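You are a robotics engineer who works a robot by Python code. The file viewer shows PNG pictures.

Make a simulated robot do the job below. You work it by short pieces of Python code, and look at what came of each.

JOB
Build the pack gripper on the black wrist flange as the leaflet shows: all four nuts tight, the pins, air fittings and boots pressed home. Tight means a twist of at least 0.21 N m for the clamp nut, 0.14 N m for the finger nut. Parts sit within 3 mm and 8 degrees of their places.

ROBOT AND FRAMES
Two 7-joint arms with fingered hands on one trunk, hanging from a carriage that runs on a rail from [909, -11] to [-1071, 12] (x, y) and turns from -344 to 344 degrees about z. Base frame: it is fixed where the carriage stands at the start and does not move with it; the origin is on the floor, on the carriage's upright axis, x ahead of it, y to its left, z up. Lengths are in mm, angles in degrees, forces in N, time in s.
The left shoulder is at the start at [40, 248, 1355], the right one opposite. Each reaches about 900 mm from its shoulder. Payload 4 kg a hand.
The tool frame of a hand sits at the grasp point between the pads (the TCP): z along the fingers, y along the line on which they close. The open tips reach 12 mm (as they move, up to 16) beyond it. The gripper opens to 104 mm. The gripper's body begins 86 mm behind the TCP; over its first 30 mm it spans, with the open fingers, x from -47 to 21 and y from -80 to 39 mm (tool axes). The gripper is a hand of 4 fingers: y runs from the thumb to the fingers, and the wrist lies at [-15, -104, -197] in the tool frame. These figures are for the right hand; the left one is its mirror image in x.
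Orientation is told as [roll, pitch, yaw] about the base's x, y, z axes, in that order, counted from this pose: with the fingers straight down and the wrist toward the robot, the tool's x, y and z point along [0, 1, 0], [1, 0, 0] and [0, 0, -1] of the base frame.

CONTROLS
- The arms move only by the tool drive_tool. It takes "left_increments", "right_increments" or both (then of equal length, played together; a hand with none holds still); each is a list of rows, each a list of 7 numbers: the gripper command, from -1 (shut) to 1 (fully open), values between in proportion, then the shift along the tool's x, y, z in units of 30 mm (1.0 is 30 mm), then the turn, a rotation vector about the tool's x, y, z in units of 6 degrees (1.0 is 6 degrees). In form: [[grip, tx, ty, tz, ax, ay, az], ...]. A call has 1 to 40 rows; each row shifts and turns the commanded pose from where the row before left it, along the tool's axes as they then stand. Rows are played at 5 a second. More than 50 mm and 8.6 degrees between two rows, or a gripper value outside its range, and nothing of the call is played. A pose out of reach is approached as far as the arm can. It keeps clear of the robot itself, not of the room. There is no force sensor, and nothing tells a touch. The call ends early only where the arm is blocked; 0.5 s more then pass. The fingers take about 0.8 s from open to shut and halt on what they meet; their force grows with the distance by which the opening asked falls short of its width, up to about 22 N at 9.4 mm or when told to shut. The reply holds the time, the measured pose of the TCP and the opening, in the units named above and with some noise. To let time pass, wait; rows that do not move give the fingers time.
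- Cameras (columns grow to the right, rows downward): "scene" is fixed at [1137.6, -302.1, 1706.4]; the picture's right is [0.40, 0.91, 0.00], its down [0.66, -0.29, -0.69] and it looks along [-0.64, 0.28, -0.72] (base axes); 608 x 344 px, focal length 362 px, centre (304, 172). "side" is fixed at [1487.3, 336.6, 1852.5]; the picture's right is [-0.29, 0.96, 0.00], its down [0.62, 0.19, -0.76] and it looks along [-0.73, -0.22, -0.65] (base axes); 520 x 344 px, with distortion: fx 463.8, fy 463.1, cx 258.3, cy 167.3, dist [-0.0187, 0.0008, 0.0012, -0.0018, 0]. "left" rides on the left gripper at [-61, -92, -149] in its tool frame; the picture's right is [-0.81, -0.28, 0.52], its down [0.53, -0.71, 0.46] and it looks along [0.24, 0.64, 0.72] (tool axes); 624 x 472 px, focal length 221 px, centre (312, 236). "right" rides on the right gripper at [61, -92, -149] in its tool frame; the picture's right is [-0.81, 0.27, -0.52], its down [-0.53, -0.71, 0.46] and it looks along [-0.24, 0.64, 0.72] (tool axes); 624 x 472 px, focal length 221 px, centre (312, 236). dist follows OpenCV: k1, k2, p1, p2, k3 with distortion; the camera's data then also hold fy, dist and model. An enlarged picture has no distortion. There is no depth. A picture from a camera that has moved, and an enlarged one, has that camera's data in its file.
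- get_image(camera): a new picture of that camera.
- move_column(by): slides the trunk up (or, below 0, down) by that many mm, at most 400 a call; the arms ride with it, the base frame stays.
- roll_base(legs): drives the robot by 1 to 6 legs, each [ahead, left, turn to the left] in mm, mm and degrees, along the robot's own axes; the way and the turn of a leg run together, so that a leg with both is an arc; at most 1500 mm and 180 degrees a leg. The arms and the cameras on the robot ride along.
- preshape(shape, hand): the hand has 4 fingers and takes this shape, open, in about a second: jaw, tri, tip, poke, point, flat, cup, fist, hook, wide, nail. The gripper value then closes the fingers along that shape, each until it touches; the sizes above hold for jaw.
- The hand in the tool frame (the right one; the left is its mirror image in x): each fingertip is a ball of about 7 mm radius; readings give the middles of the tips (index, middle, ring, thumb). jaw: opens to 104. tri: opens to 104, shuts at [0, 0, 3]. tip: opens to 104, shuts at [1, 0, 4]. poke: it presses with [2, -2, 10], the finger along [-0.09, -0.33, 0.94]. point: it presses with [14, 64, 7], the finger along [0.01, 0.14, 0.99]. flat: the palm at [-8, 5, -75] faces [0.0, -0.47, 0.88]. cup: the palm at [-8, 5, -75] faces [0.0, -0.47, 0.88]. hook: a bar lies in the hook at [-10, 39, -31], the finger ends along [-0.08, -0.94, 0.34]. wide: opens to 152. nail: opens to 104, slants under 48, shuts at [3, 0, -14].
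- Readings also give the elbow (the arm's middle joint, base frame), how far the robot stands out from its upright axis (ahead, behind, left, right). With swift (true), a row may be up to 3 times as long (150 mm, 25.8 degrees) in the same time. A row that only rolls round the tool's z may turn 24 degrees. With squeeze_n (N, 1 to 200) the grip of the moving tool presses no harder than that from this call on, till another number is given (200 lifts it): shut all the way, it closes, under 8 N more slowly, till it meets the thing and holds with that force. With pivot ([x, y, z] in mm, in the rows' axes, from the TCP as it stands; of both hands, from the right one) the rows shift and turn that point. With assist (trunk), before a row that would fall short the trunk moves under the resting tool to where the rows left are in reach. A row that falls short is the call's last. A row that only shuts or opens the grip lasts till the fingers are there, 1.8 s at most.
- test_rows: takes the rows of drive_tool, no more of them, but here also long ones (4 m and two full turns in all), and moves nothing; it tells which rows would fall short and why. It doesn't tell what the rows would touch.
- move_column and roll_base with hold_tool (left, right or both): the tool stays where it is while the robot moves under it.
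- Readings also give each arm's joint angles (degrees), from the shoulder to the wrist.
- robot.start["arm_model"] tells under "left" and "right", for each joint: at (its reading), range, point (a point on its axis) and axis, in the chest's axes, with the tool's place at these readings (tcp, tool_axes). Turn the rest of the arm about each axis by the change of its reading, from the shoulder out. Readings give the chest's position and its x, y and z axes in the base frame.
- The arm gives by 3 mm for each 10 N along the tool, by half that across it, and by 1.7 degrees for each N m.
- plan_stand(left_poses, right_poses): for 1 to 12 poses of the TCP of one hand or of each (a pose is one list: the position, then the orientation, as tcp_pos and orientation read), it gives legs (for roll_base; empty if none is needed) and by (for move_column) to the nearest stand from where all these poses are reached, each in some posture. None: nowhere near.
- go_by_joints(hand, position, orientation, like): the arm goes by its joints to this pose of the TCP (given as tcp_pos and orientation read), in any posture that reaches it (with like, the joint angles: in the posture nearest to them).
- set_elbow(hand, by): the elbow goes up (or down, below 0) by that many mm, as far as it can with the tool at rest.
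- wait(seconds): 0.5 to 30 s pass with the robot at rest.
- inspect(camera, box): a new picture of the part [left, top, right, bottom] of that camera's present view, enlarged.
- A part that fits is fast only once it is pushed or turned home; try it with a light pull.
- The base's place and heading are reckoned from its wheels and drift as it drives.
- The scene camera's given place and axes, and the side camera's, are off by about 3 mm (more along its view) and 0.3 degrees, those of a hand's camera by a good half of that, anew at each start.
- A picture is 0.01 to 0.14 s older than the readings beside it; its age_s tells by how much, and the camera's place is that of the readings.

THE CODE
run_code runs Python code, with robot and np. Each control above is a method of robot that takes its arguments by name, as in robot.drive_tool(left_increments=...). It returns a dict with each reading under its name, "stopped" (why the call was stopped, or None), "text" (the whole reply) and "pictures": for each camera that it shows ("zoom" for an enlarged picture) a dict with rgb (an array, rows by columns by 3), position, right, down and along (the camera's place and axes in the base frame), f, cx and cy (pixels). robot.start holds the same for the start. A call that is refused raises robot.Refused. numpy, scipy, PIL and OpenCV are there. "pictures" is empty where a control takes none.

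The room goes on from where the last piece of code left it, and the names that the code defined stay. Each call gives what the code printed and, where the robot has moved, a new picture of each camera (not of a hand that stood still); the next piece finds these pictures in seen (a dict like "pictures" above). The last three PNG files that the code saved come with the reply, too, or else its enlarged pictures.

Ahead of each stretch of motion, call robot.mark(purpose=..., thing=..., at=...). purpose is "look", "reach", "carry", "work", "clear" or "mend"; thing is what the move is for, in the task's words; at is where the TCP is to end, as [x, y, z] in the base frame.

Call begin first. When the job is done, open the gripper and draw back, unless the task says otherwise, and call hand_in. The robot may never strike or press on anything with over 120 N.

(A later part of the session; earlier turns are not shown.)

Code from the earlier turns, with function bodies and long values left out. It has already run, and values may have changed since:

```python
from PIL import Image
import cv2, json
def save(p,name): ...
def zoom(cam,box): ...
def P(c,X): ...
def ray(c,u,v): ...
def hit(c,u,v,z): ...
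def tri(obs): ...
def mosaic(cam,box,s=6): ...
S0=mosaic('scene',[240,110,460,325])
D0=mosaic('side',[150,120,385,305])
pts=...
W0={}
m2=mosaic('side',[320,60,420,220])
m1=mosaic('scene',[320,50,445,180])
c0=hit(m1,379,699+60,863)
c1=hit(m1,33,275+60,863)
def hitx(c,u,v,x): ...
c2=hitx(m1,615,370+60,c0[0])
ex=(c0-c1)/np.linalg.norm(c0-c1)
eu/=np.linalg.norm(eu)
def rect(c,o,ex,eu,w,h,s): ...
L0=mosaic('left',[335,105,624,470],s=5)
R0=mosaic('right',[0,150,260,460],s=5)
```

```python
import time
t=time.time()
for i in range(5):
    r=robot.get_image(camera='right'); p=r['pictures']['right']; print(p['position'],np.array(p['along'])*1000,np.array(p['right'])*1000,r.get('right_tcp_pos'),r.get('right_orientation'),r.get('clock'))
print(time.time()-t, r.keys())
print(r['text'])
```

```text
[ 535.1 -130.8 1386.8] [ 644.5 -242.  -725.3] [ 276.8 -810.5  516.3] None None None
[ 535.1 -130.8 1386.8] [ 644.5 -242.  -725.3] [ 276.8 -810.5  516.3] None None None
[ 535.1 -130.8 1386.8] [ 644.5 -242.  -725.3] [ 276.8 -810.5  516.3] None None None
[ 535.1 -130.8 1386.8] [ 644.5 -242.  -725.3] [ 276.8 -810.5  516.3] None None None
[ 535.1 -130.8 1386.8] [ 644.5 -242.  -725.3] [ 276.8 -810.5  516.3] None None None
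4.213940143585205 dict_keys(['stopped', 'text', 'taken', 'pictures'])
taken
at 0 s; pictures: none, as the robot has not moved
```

```python
from scipy.spatial.transform import Rotation as Rot
from scipy.optimize import least_squares
from PIL import ImageDraw
def blob(c,u,v,r=22,dark=True):
    g=cv2.GaussianBlur(c['rgb'].astype(np.float32).mean(2),(0,0),0.8)
    u=int(round(u));v=int(round(v))
    p=g[v-r:v+r+1,u-r:u+r+1]
    if not dark: p=-p
    bg=np.median(np.r_[p[0],p[-1],p[:,0],p[:,-1]]); fg=np.median(p[r-2:r+3,r-2:r+3])
    m=(p<bg*0.6+fg*0.4).astype(np.uint8)
    n,lab=cv2.connectedComponents(m); m=lab==lab[r,r]
    ys,xs=np.nonzero(m)
    return (u-r+xs.mean()+0.5,v-r+ys.mean()+0.5)
def sheet(items,name,r=40,s=4,cols=6):
    # items: (cam,u,v,label)
    n=len(items);rows=(n+cols-1)//cols;w=2*r*s
    im=Image.new('RGB',(cols*w,rows*w));d=ImageDraw.Draw(im)
    for i,(c,u,v,lb) in enumerate(items):
        t=Image.fromarray(c['rgb']).transform((w,w),Image.EXTENT,(u-r,v-r,u+r,v+r),Image.BICUBIC)
        x,y=(i%cols)*w,(i//cols)*w; im.paste(t,(x,y))
        d.line([x+w/2-8,y+w/2,x+w/2+8,y+w/2],fill=(255,0,0));d.line([x+w/2,y+w/2-8,x+w/2,y+w/2+8],fill=(255,0,0));d.text((x+2,y+2),lb,fill=(255,255,0))
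    im.save(name)
obs={k:{'S':a,'D':b} for k,(a,b) in pts.items()}
Lp={'hole2':(1344,1070),'hole4':(691,509),'sq1':(1052,476),'sq2':(804,607),'sp2':(899,386),'br1':(1311,373),'br2':(468,609),'nutK2':(582,269),'fit1':(1043,143),'fit2':(894,79),
'tray2':(779,156),'tray3':(48,617),'b_h1':(685,876),'b_h2':(369,1028),'b_f1':(736,1060),'b_f2':(498,762),'b_s1':(671,978),'b_s2':(546,822),'b_st1':(626,1075),'b_st2':(399,762),
'pl_h1':(1095,1336),'pl_h2':(636,1492),'pl_p1':(912,1499),'pl_p2':(800,1341),'w2':(1155,886)}
Rp={'hole1':(462,1123),'hole2':(189,1020),'hole3':(916,579),'hole4':(742,485),'sq1':(832,680),'sq2':(641,583),'sp2':(855,555),'br1':(968,774),'br2':(532,355),'nutK2':(988,343),'nutK1':(380,1071),'fit1':(1141,571),'fit2':(1201,477),
'tray1':(367,1515),'tray2':(1151,443),'tray3':(443,17),'b_h1':(224,592),'b_f2':(290,413),'b_s2':(212,466),'b_st2':(146,305),'w1':(592,961),'w2':(343,857)}
for k,v in Lp.items(): obs[k]['L']=v
for k,v in Rp.items(): obs[k]['R']=v
cams={'S':S0,'D':D0,'L':L0,'R':R0}
for k in ['hole1','hole2','hole3','hole4','sq1','sq2']:
    for cn in obs[k]:
        n=blob(cams[cn],*obs[k][cn],r=40 if cn in 'LR' else 18); print(k,cn,np.array(n)-obs[k][cn]); obs[k][cn]=n
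def adj(c,p):
    R=Rot.from_rotvec(np.radians(p[3:6])).as_matrix()
    d=dict(c); d['position']=np.asarray(c['position'])+p[:3]
    B=np.stack([c['right'],c['down'],c['along']],1); U,_,Vt=np.linalg.svd(B); B=R@U@Vt
    d['right'],d['down'],d['along']=B.T
    return d
names=list(obs); cn=list(cams)
def res(x):
    cs={n:adj(cams[n],x[6*i:6*i+6]) for i,n in enumerate(cn)}
    X=x[24:].reshape(-1,3); out=[]
    for j,k in enumerate(names):
        for n,uv in obs[k].items(): out+=list((P(cs[n],X[j])-uv)/1.0)
    for i,n in enumerate(cn):
        sp,sr=(3,0.3) if n in 'SD' else (1.7,0.18)
        out+=list(x[6*i:6*i+3]/sp)+list(x[6*i+3:6*i+6]/sr)
    return np.array(out)
x0=np.r_[np.zeros(24),np.array([W0[k] for k in names]).ravel()]
sol=least_squares(res,x0,loss='soft_l1')
print(sol.x[:24].reshape(4,6), np.sqrt(np.mean(sol.fun**2)))
W1={k:sol.x[24:].reshape(-1,3)[j] for j,k in enumerate(names)}
CA={n:adj(cams[n],sol.x[6*i:6*i+6]) for i,n in enumerate(cn)}
for k in names: print(k,W1[k],{n:np.round(P(CA[n],W1[k])-uv,1).tolist() for n,uv in obs[k].items()})
```

```text
hole1 S [0.84 0.78]
hole1 D [0.9  0.72]
hole1 R [0.13 0.45]
hole2 S [0.92 0.22]
hole2 D [1.01 0.56]
hole2 L [-0.2   0.97]
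hole2 R [0.36 0.53]
hole3 S [0.71 0.41]
hole3 D [0.3  0.16]
hole3 R [-0.24  0.52]
hole4 S [0.35 0.91]
hole4 D [0.12 0.52]
hole4 L [0.01 0.73]
hole4 R [0.13 0.88]
sq1 S [0.54 1.03]
sq1 D [0.83 0.57]
sq1 L [0.63 0.46]
sq1 R [0.03 0.06]
sq2 S [0.19 0.27]
sq2 D [0.94 0.84]
sq2 L [0.08 0.11]
sq2 R [0.13 0.62]
[[-1.18  0.3  -0.44  0.08  0.35 -0.03]
 [ 0.94  0.68 -0.67  0.03  0.06  0.09]
 [-0.36  0.03  0.22  0.02 -0.1  -0.04]
 [ 0.43 -0.34  0.13 -0.03 -0.09 -0.02]] 0.318942654564713
studA_top [273.56   0.05 974.66] {'S': [-0.0, -0.2], 'D': [-0.1, 0.2]}
studB_top [272.94 104.41 972.87] {'S': [0.1, 0.9], 'D': [0.2, -0.8]}
studA_bot [271.86  -0.04 911.56] {'S': [-0.1, -0.7], 'D': [-0.2, 0.6]}
studB_bot [272.98 104.52 911.41] {'S': [-0.0, -0.5], 'D': [-0.2, 0.5]}
bolt1 [340.41 -21.78 873.3 ] {'S': [-0.0, -0.1], 'D': [-0.1, 0.1]}
bolt2 [341.74 124.35 873.34] {'S': [0.0, 0.2], 'D': [0.1, -0.2]}
green_top [397.56  62.05 905.68] {'S': [0.0, 0.5], 'D': [0.2, -0.4]}
sp1 [393.36 113.39 889.41] {'S': [0.0, 0.2], 'D': [0.1, -0.2]}
sp2 [704.69 -38.26 906.6 ] {'S': [-0.1, -0.1], 'D': [0.1, -0.3], 'L': [-0.1, 0.3], 'R': [0.5, -0.1]}
pl_h1 [484.01 102.83 896.89] {'S': [-0.3, 0.0], 'D': [-0.0, -0.1], 'L': [-0.1, 0.0]}
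pl_h2 [485.14 207.02 897.06] {'S': [1.1, -0.6], 'D': [-0.2, 0.6], 'L': [0.3, 0.0]}
pl_p1 [468.78 155.04 896.89] {'S': [0.8, 0.0], 'D': [-0.0, 0.1], 'L': [0.2, -0.0]}
pl_p2 [500.74 154.6  896.85] {'S': [-0.5, -0.1], 'D': [0.3, -0.0], 'L': [-0.1, -0.1]}
nutK1 [515.72 -31.23 895.02] {'S': [0.7, 0.1], 'D': [0.1, -0.2], 'R': [0.2, 0.3]}
nutK2 [823.75 -18.28 894.33] {'S': [0.1, 0.1], 'D': [0.3, 0.1], 'L': [0.5, 0.0], 'R': [0.1, -0.3]}
w1 [557.57 -55.95 888.35] {'S': [0.6, -0.0], 'D': [0.2, -0.1], 'R': [0.3, 0.3]}
w2 [558.13  19.15 888.6 ] {'S': [0.1, -0.1], 'D': [0.6, -0.4], 'L': [-0.1, -0.0], 'R': [0.4, 0.3]}
br1 [ 658.92 -119.64  876.64] {'S': [-0.1, 0.7], 'D': [0.5, -0.3], 'L': [0.2, 0.0], 'R': [-0.1, -0.4]}
br2 [719.    98.53 894.81] {'S': [-0.2, 0.2], 'D': [-0.4, 0.1], 'L': [0.2, 0.2], 'R': [-0.3, -0.6]}
fit1 [ 760.56 -132.77  897.27] {'S': [0.2, -0.1], 'D': [0.0, 0.7], 'L': [0.1, -0.5], 'R': [-0.4, 0.4]}
fit2 [ 817.7  -132.45  897.3 ] {'S': [-0.1, 0.1], 'D': [1.0, 0.2], 'L': [-0.1, -0.5], 'R': [0.2, 0.5]}
pinB [622.3  383.01 890.24] {'S': [0.0, 0.0], 'D': [0.0, -0.0]}
tray1 [432.06 -99.08 877.29] {'S': [-0.3, 0.2], 'D': [-0.7, 0.0], 'R': [-0.4, -0.2]}
tray2 [ 831.84 -103.17  877.23] {'S': [0.5, 0.2], 'D': [-0.2, -0.8], 'L': [-0.1, 0.6], 'R': [0.7, 0.1]}
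tray3 [835.05 236.08 877.33] {'S': [0.2, -0.5], 'D': [-0.6, 0.3], 'L': [-0.4, -0.1], 'R': [-0.2, 0.4]}
tray2b [ 833.05 -102.87  864.2 ] {'S': [0.0, -0.3], 'D': [-0.2, 0.2]}
tray3b [836.13 236.12 863.62] {'S': [0.0, 0.0], 'D': [0.0, -0.0]}
hole1 [510.41 -55.09 878.21] {'S': [-0.1, -0.0], 'D': [-0.2, 0.1], 'R': [-0.1, -0.1]}
hole2 [511.19  19.67 878.46] {'S': [-0.3, -0.1], 'D': [-0.3, -0.4], 'L': [-0.3, 0.1], 'R': [0.0, 0.2]}
hole3 [717.41 -57.25 878.07] {'S': [-0.4, -0.1], 'D': [0.1, 0.2], 'R': [-0.1, -0.3]}
hole4 [718.15  17.64 878.09] {'S': [-0.6, -0.2], 'D': [-0.2, 0.2], 'L': [-0.2, -0.0], 'R': [-0.2, -0.1]}
sq1 [667.42 -56.76 878.13] {'S': [-0.3, -0.2], 'D': [-0.3, 0.2], 'L': [-0.0, -0.0], 'R': [-0.2, -0.1]}
sq2 [668.14  18.16 878.17] {'S': [-0.4, -0.1], 'D': [-0.4, 0.2], 'L': [-0.1, 0.0], 'R': [-0.2, -0.2]}
b_h1 [609.1  101.58 886.71] {'S': [0.2, -0.1], 'D': [0.5, -0.2], 'L': [0.3, 0.4], 'R': [0.5, -0.4]}
b_h2 [610.02 205.6  886.74] {'S': [-0.0, 0.3], 'D': [-0.1, -0.2], 'L': [-0.2, 0.1]}
b_f1 [558.33 126.09 904.8 ] {'S': [-0.2, -0.0], 'D': [0.4, 0.1], 'L': [0.1, -0.1]}
b_f2 [660.37 125.1  904.76] {'S': [-0.0, -0.4], 'D': [-0.3, 0.6], 'L': [-0.0, -0.2], 'R': [-0.2, 0.1]}
b_s1 [582.32 125.9  905.03] {'S': [0.4, 0.0], 'D': [-0.9, -0.2], 'L': [-0.1, 0.3]}
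b_s2 [636.27 125.33 904.88] {'S': [-1.1, 0.4], 'D': [0.4, 0.1], 'L': [0.0, -0.1], 'R': [-0.2, -0.3]}
b_st1 [559.66 153.97 943.07] {'S': [0.2, 0.5], 'D': [0.1, -0.5], 'L': [0.0, 0.0]}
b_st2 [659.61 152.98 943.21] {'S': [0.2, 0.2], 'D': [0.6, -0.3], 'L': [-0.0, -0.4], 'R': [0.0, 0.4]}
leaf_c [506.49 253.79 865.42] {'S': [-0.0, -0.2], 'D': [-0.1, 0.2]}
f1_h1 [461.27  37.72 886.33] {'S': [0.0, 0.2], 'D': [0.1, -0.2]}
f1_h2 [482.59  34.95 885.8 ] {'S': [-0.0, -0.2], 'D': [-0.1, 0.1]}
at 0 s; pictures: none, as the robot has not moved
```

```python
def crop(c,X,rmm,size=480):
    X=np.asarray(X,float); uv=P(c,X); z=(X-c['position'])@c['along']; r=rmm*c['f']/z
    k=size/(2*r); d=dict(c)
    M=np.array([[k,0,-(uv[0]-r)*k+0.5*k-0.5],[0,k,-(uv[1]-r)*k+0.5*k-0.5]])
    d['rgb']=cv2.warpAffine(c['rgb'],M,(size,size),flags=cv2.INTER_CUBIC)
    d['f']=c['f']*k; d['cx']=(c['cx']-(uv[0]-r))*k; d['cy']=(c['cy']-(uv[1]-r))*k; d.pop('fy',None)
    return d
def draw(c,polys,col=(255,0,0),gam=1.0):
    im=np.ascontiguousarray((255*(c['rgb']/255.)**gam).astype(np.uint8))
    for p in polys:
        cc=col
        if isinstance(p,tuple): p,cc=p
        uv=P(c,np.asarray(p,float))-0.5
        cv2.polylines(im,[np.round(uv*16).astype(np.int32)],False,cc,1,cv2.LINE_AA,4)
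    return im
def circ(C,r,n=48,R=np.eye(3)):
    a=np.linspace(0,2*np.pi,n+1); return np.asarray(C,float)+np.stack([r*np.cos(a),r*np.sin(a),0*a],1)@R.T
def Rz(a): return Rot.from_euler('z',a,degrees=True).as_matrix()
def box(C,lo,hi,R=np.eye(3)):
    x0,y0,z0=lo;x1,y1,z1=hi
    q=lambda z:np.array([[x0,y0,z],[x1,y0,z],[x1,y1,z],[x0,y1,z],[x0,y0,z]])
    L=[q(z0),q(z1)]+[np.array([[x,y,z0],[x,y,z1]]) for x in(x0,x1) for y in (y0,y1)]
    return [np.asarray(C,float)+l@R.T for l in L]
def grid(ims,name,cols=3):
    h=max(i.shape[0] for i in ims);w=max(i.shape[1] for i in ims);rows=(len(ims)+cols-1)//cols
    G=np.zeros((rows*h,cols*w,3),np.uint8)
    for k,i in enumerate(ims): G[(k//cols)*h:(k//cols)*h+i.shape[0],(k%cols)*w:(k%cols)*w+i.shape[1]]=i
    Image.fromarray(G).save(name)
def cyl(C,r,z0,z1): return [circ([C[0],C[1],z0],r),circ([C[0],C[1],z1],r)]
T=860.2;TR=878.1
ims=[]
def add(X,rmm,polys,cs='SDLR',size=380,gam=0.8):
    for n in cs: ims.append(draw(crop(CA[n],X,rmm,size),polys,gam=gam))
add(W1['sp2']-[0,0,14],25,cyl(W1['sp2'],9,TR,906.5)+[circ(W1['sp2'],3.5)])
add(W1['br2']-[0,0,8],20,cyl(W1['br2'],11,TR+5,894.7)+[circ(W1['br2'],3)])
add(W1['nutK2']-[0,0,8],25,cyl(W1['nutK2'],14,TR+5,894.5)+[circ(W1['nutK2'],3)])
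add(W1['w2']-[0,0,4],22,[circ(W1['w2'],10),circ(W1['w2'],3.5)])
grid(ims,'a.png',4); ims=[]
add(W1['fit1']-[0,0,18],26,cyl(W1['fit1'],7,T+9,T+31)+[circ(W1['fit1'],6.5)]+cyl(W1['fit1'],4,T,T+9))
add([850,10,872],45,[])
add([775,-75,886],45,[])
grid(ims,'b.png',4); ims=[]
add(W1['studA_top']-[0,0,30],42,cyl(W1['studA_top'],3,911.5,974),cs='SD',size=500)
add(W1['studB_top']-[0,0,30],42,cyl(W1['studB_top'],3,911.5,974),cs='SD',size=500)
add(W1['pinB']-[0,0,15],25,cyl(W1['pinB'],4,T,890.2),cs='SD',size=500)
grid(ims,'c.png',3)
```

```text
at 0 s; pictures: a.png, b.png, c.png
```

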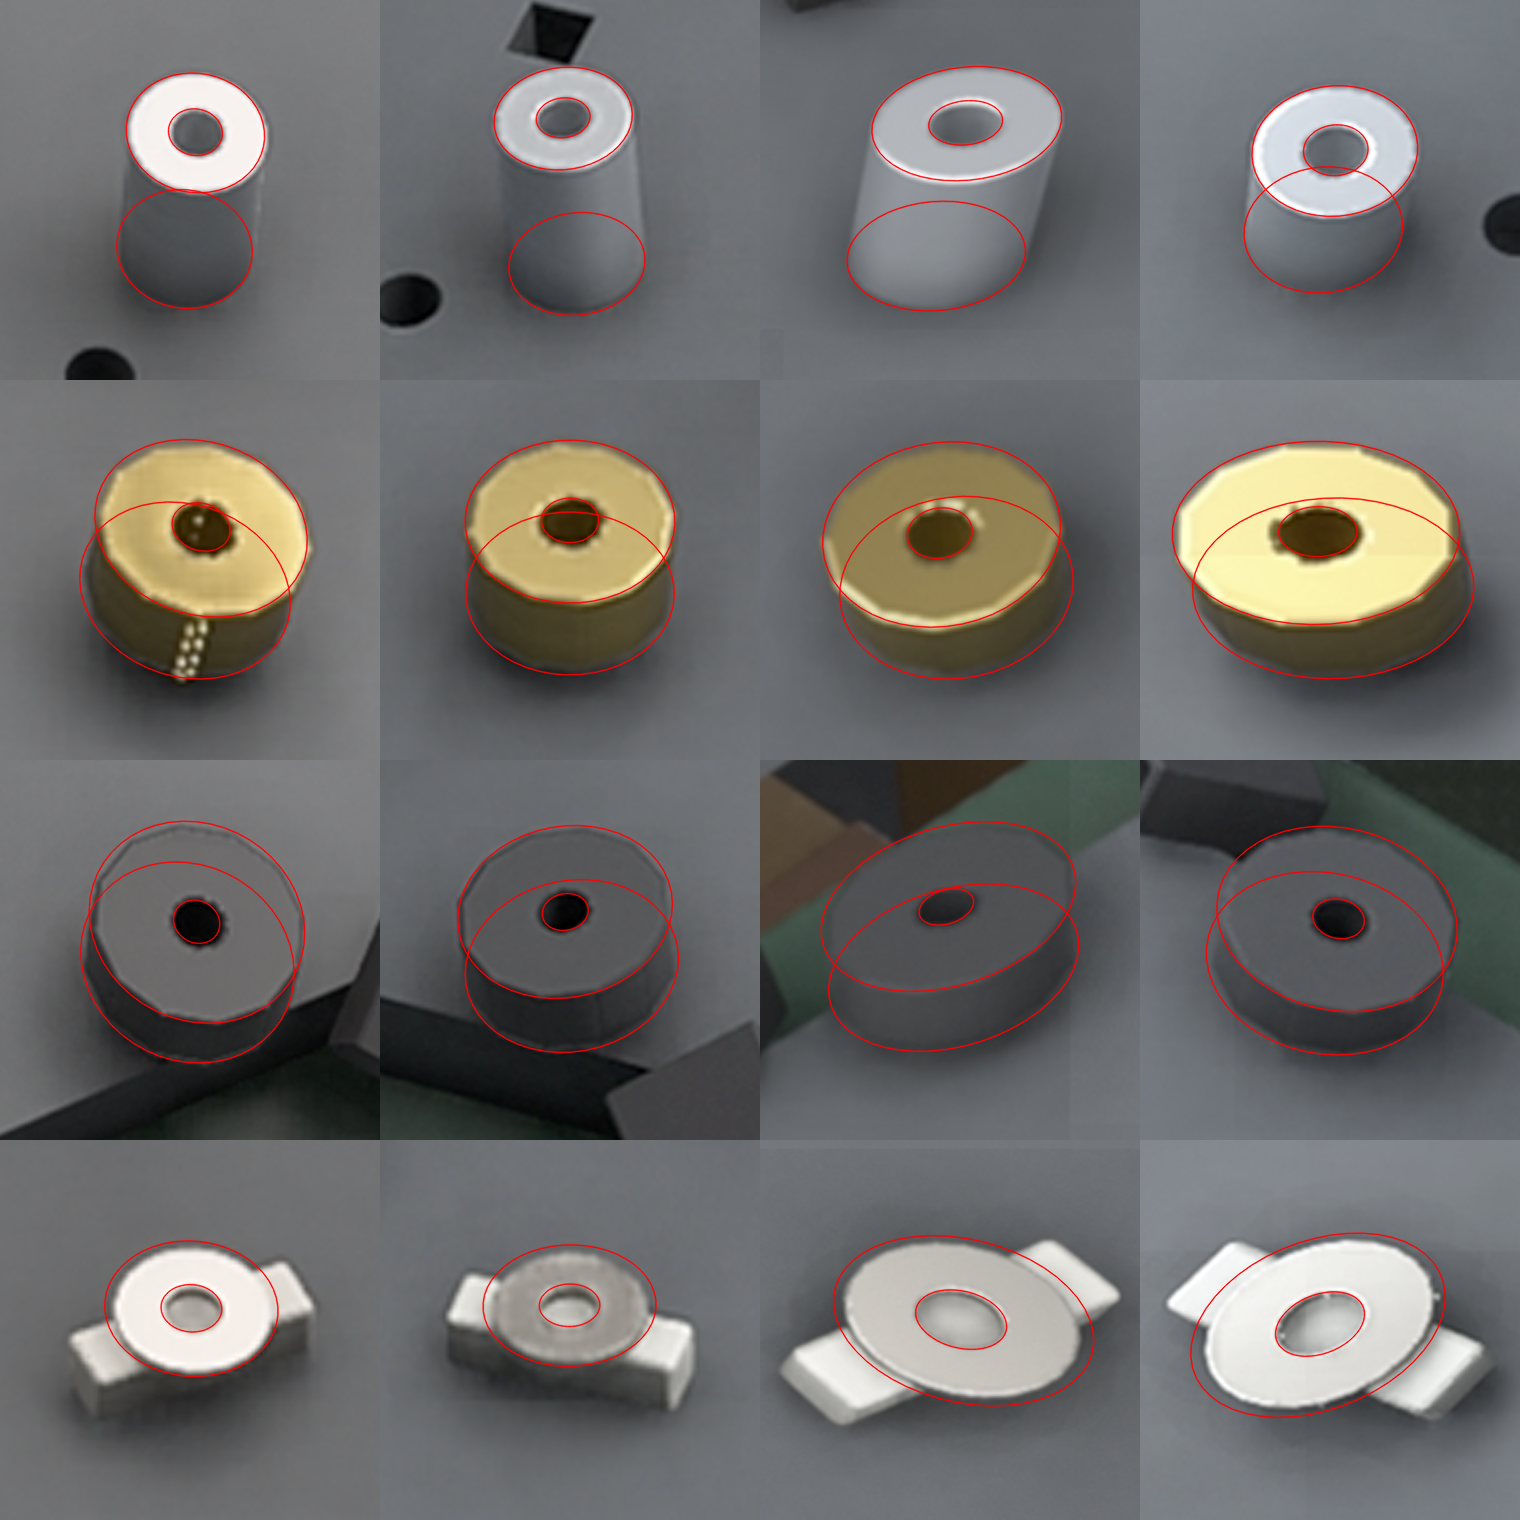

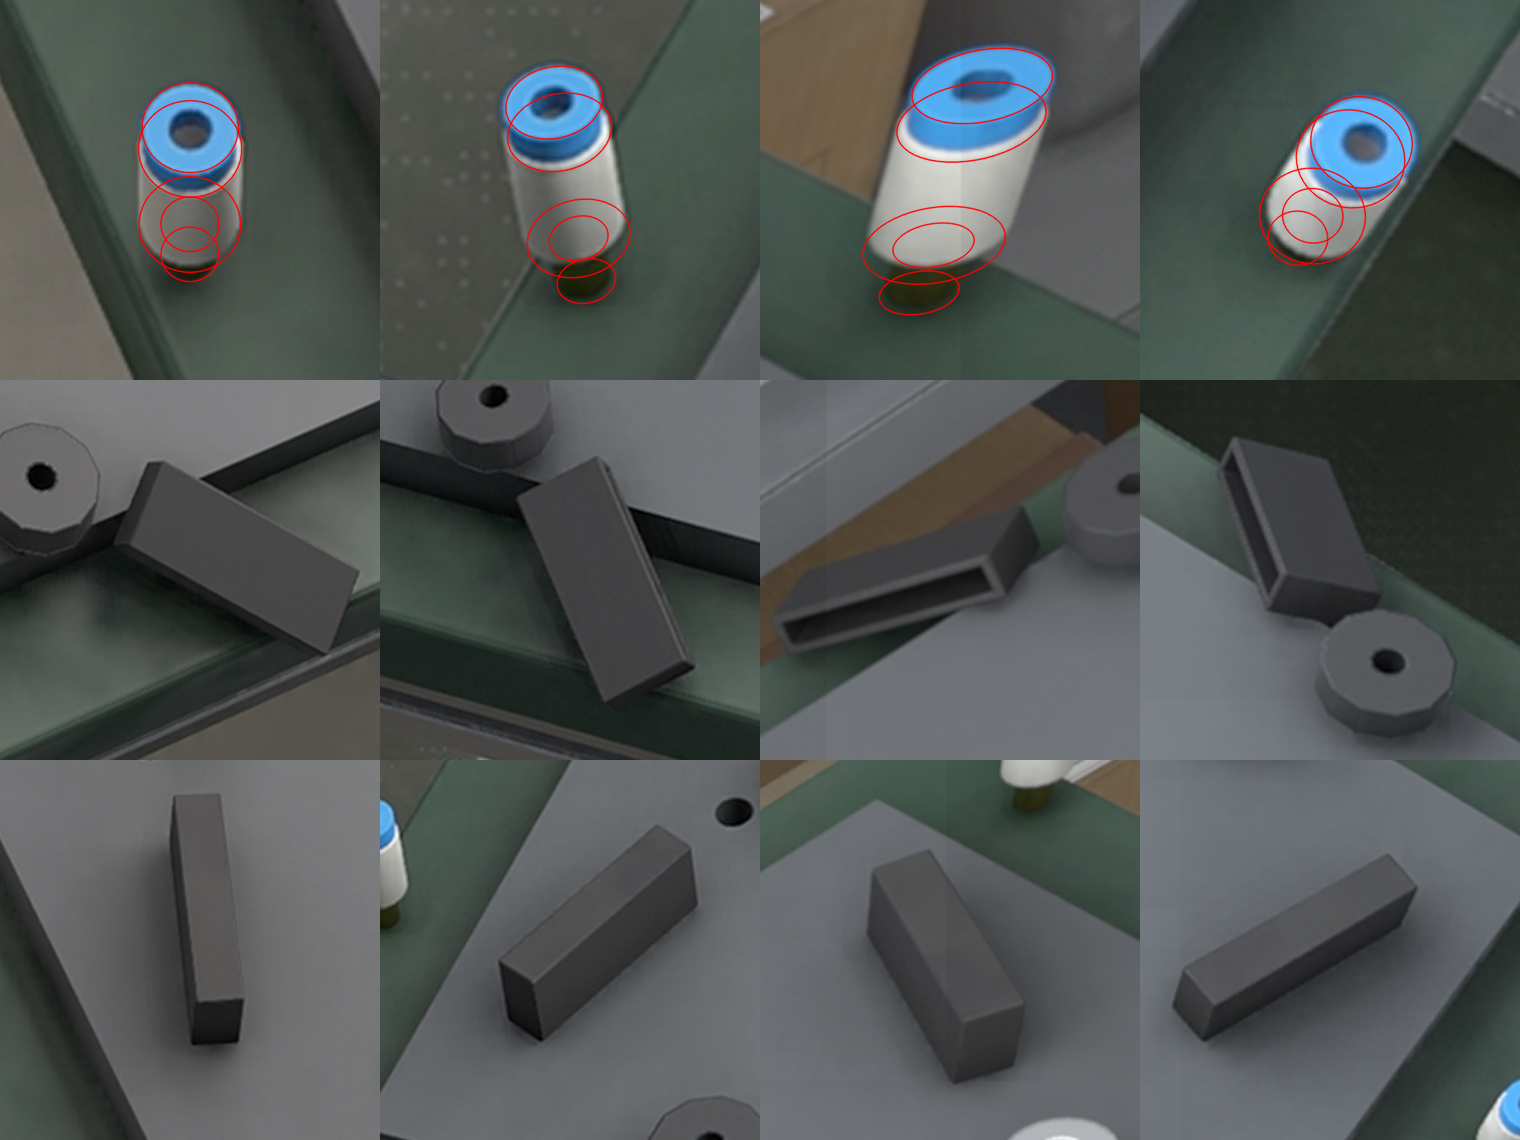

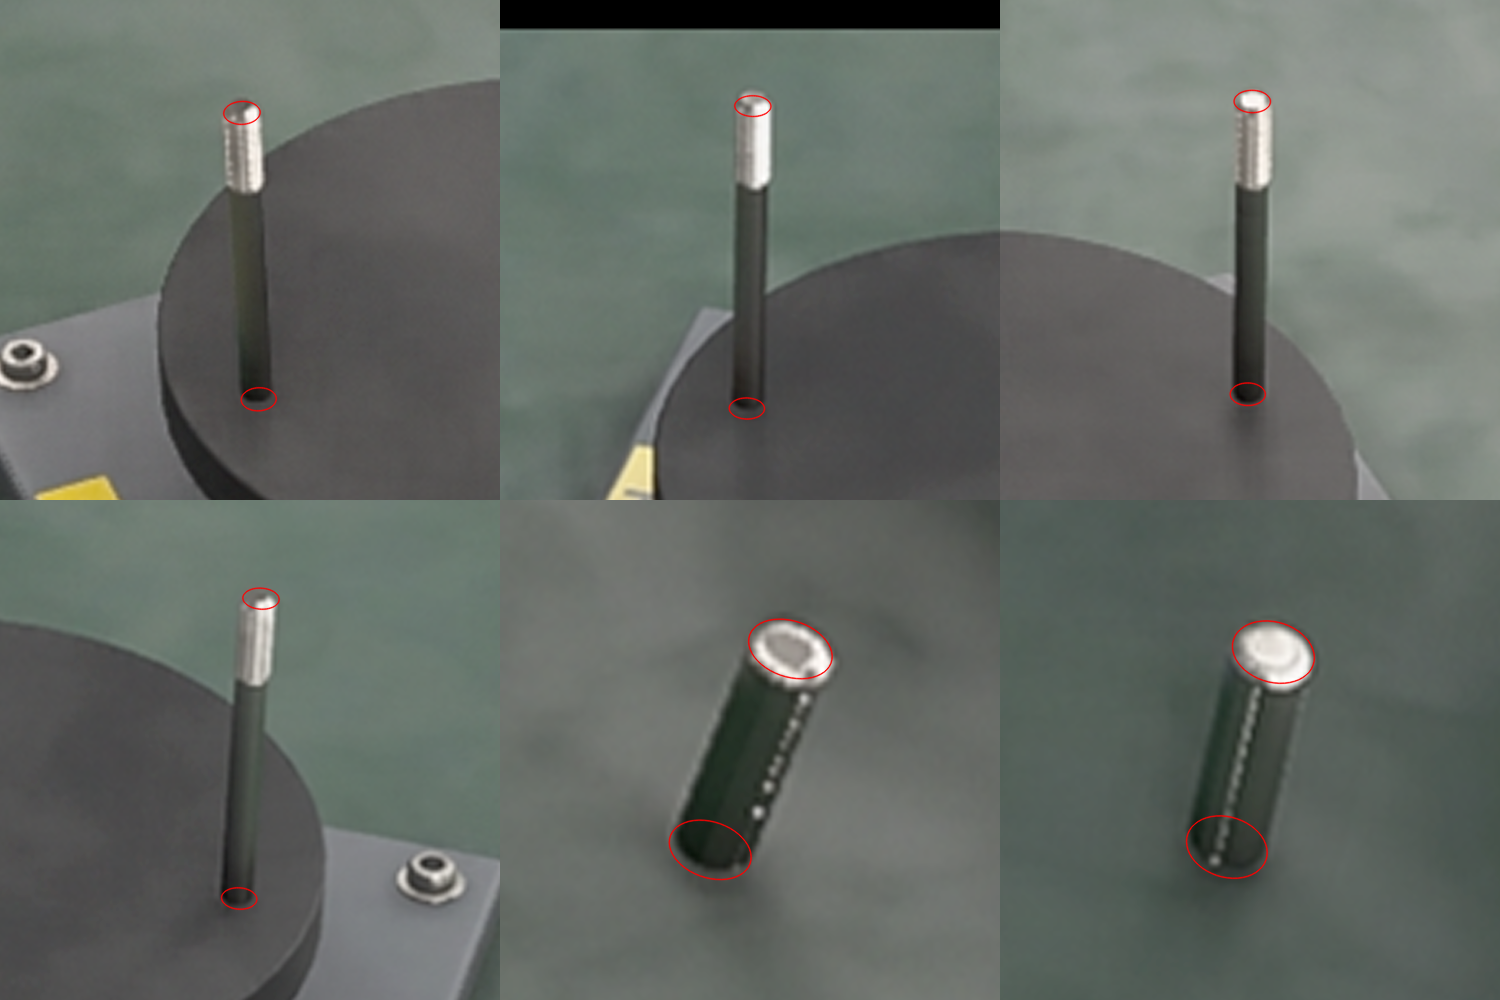

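```python
def cr(X,rmm,size=380): return {n:crop(CA[n],X,rmm,size) for n in 'SDLR'}
c=cr([850,10,872],45)
def T4(c,**kw): 
    X,r=tri([(c[n],*uv) for n,uv in kw.items()]); return X,r
# tilted boot, picks relative to the tiles
print('topA open',T4(c,S=(163,81),D=(600-380,77),L=(985-760,175),R=(1285-1140,192)))
print('topA closed',T4(c,S=(128,165),D=(517-380,117),L=(1022-760,127),R=(1378-1140,215)))
print('topB open',T4(c,S=(359,192),D=(688-380,278),L=(774-760,238),R=(1234-1140,57)))
print('topB closed',T4(c,S=(327,274),D=(606-380,321),L=(808-760,186),R=(1329-1140,81)))
print('botA open',T4(c,S=(148,84),L=(1003-760,218),R=(1269-1140,229)))
print('botB open',T4(c,L=(790-760,273),R=(1217-1140,88)))
c=cr([775,-75,886],45)
print(T4(c,S=(175,36),D=(659-380,64),L=(1023-760,241),R=(1212-1140,247)))
print(T4(c,S=(220,34),D=(690-380,87),L=(961-760,261),R=(1183-1140,209)))
print(T4(c,S=(243,238),D=(533-380,226),L=(873-760,108),R=(1388-1140,93)))
print(T4(c,S=(196,241),D=(499-380,202),L=(930-760,89),R=(1417-1140,128)))
print('table edge',hit(CA['D'],17,935,T),hit(CA['D'],620,1108,T),hit(CA['S'],1315,968,T),hit(CA['S'],660,1285,T),hit(CA['S'],455,1285,T),hit(CA['D'],577,0,T))
ims=[]
for X,r in [([485,155,890],85),([610,153,905],85)]:
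    for n in 'SDL': ims.append(draw(crop(CA[n],X,r,560),[],gam=0.8))
grid(ims,'a.png',3)
ims=[]
for X,r in [([460,37,900],45),([670,260,880],45)]:
    for n in 'SDL': ims.append(draw(crop(CA[n],X,r,560),[],gam=0.8))
grid(ims,'b.png',3)
ims=[]
for X,r in [([397,62,885],30),([350,-80,885],50)]:
    for n in 'SD': ims.append(draw(crop(CA[n],X,r,560),[],gam=0.8))
grid(ims,'c.png',2)
```

```text
topA open (array([831.28,  11.16, 892.04]), array([0.25, 0.4 , 0.19, 0.18]))
topA closed (array([843.16,  -4.95, 885.08]), array([0.2 , 0.38, 0.21, 0.28]))
topB open (array([866.48,  45.52, 873.8 ]), array([0.72, 0.75, 0.64, 0.19]))
topB closed (array([878.98,  29.47, 868.05]), array([0.5 , 0.78, 0.64, 0.69]))
botA open (array([826.82,  11.09, 881.67]), array([0.23, 0.3 , 0.42]))
botB open (array([861.64,  45.64, 865.34]), array([0.52, 0.52]))
(array([743.65, -64.27, 899.92]), array([0.4 , 0.19, 0.46, 0.62]))
(array([747.83, -54.33, 899.79]), array([0.27, 0.19, 0.21, 0.37]))
(array([797.12, -73.26, 899.86]), array([0.42, 0.46, 0.21, 0.18]))
(array([793.08, -83.48, 899.77]), array([0.26, 0.24, 0.15, 0.05]))
table edge [ 865.16 -141.62  860.2 ] [869.58 133.52 860.2 ] [869.56 252.21 860.2 ] [874.01 -70.19 860.2 ] [ 841.93 -142.49  860.2 ] [ 116.77 -134.99  860.2 ]
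at 0 s; pictures: a.png, b.png, c.png
```

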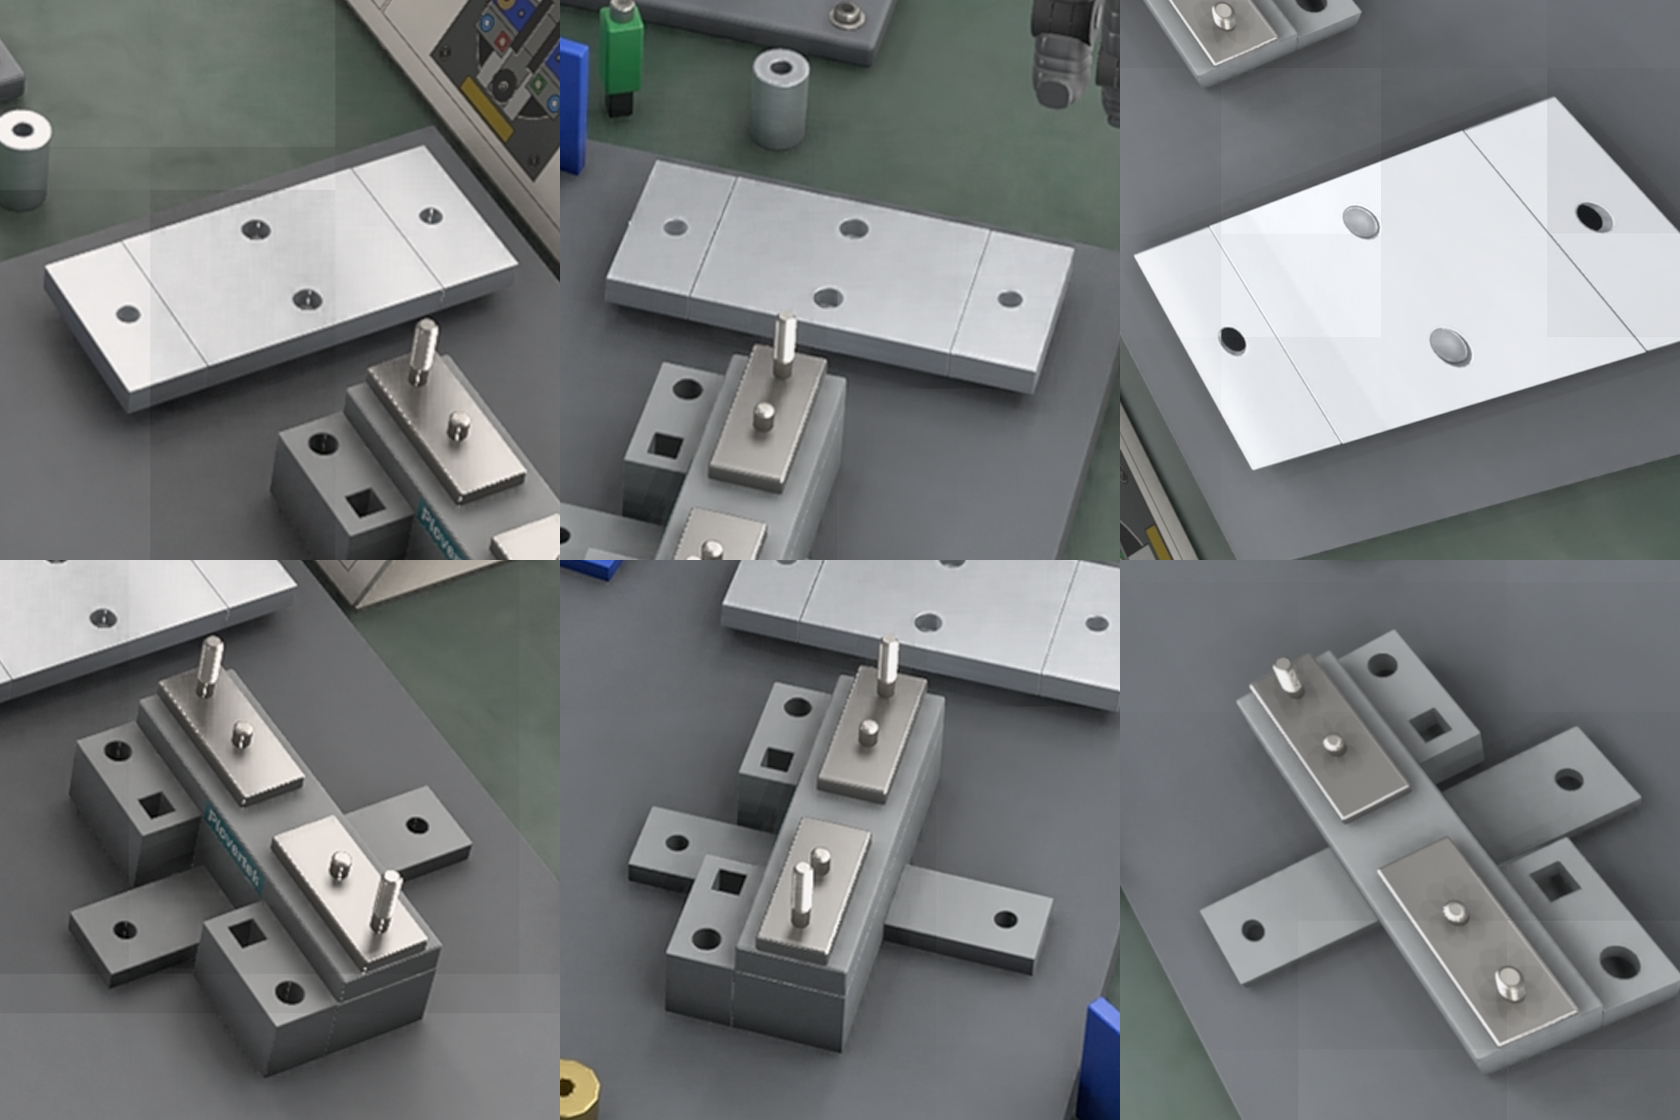

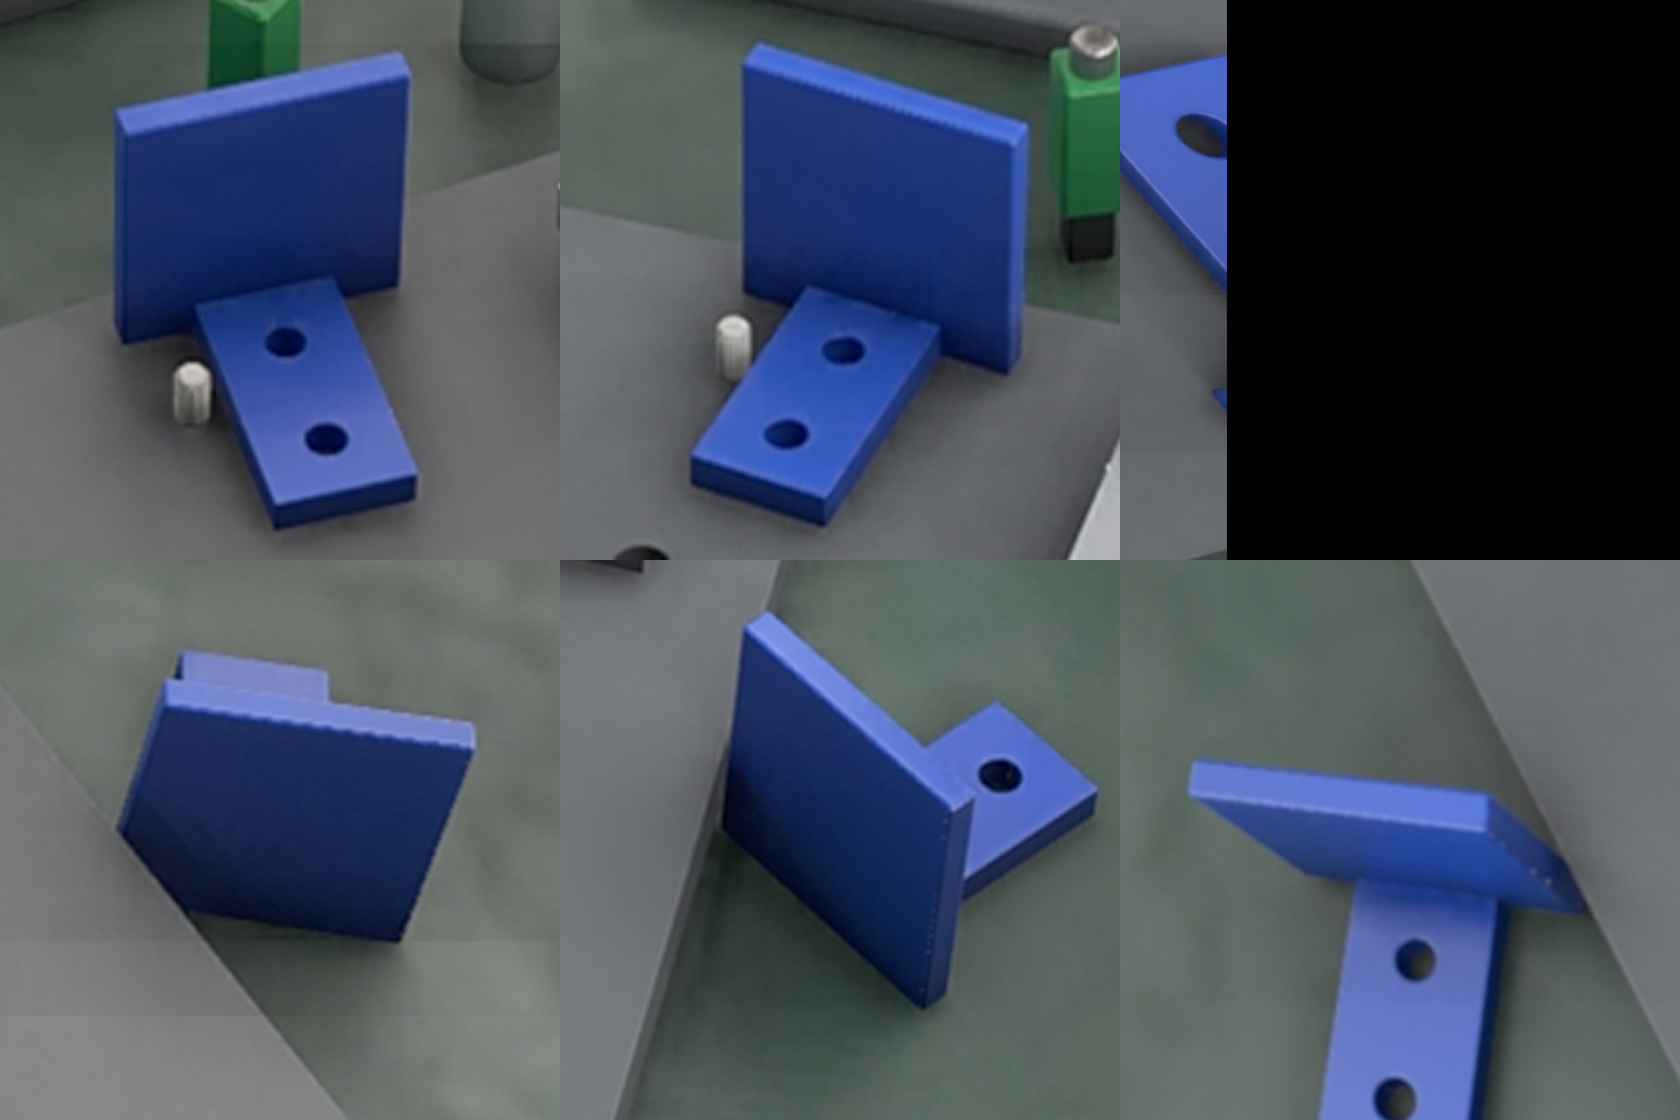

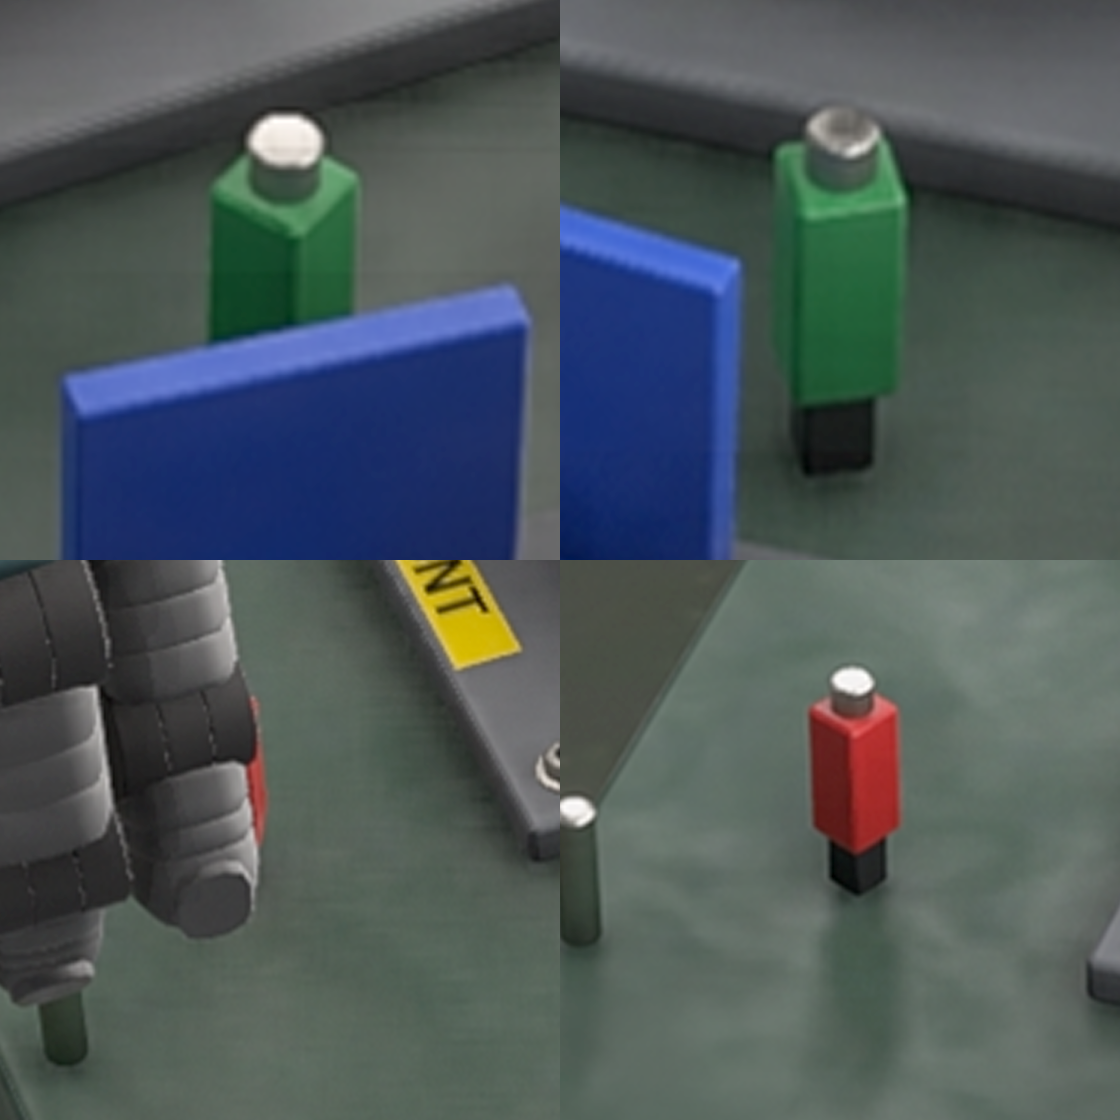

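```python
CORR={'scene':sol.x[0:6].copy(),'side':sol.x[6:12].copy()}
def fixed(cam,box,s=6): return adj(mosaic(cam,box,s),CORR[cam])
A=fixed('side',[90,0,420,190],4); save(A,'a.png')
B=fixed('scene',[50,0,460,190],3.5); save(B,'b.png')
C=mosaic('right',[250,150,624,400],3.5); save(C,'c.png')
```

```text
at 0 s; pictures: a.png, b.png, c.png
```

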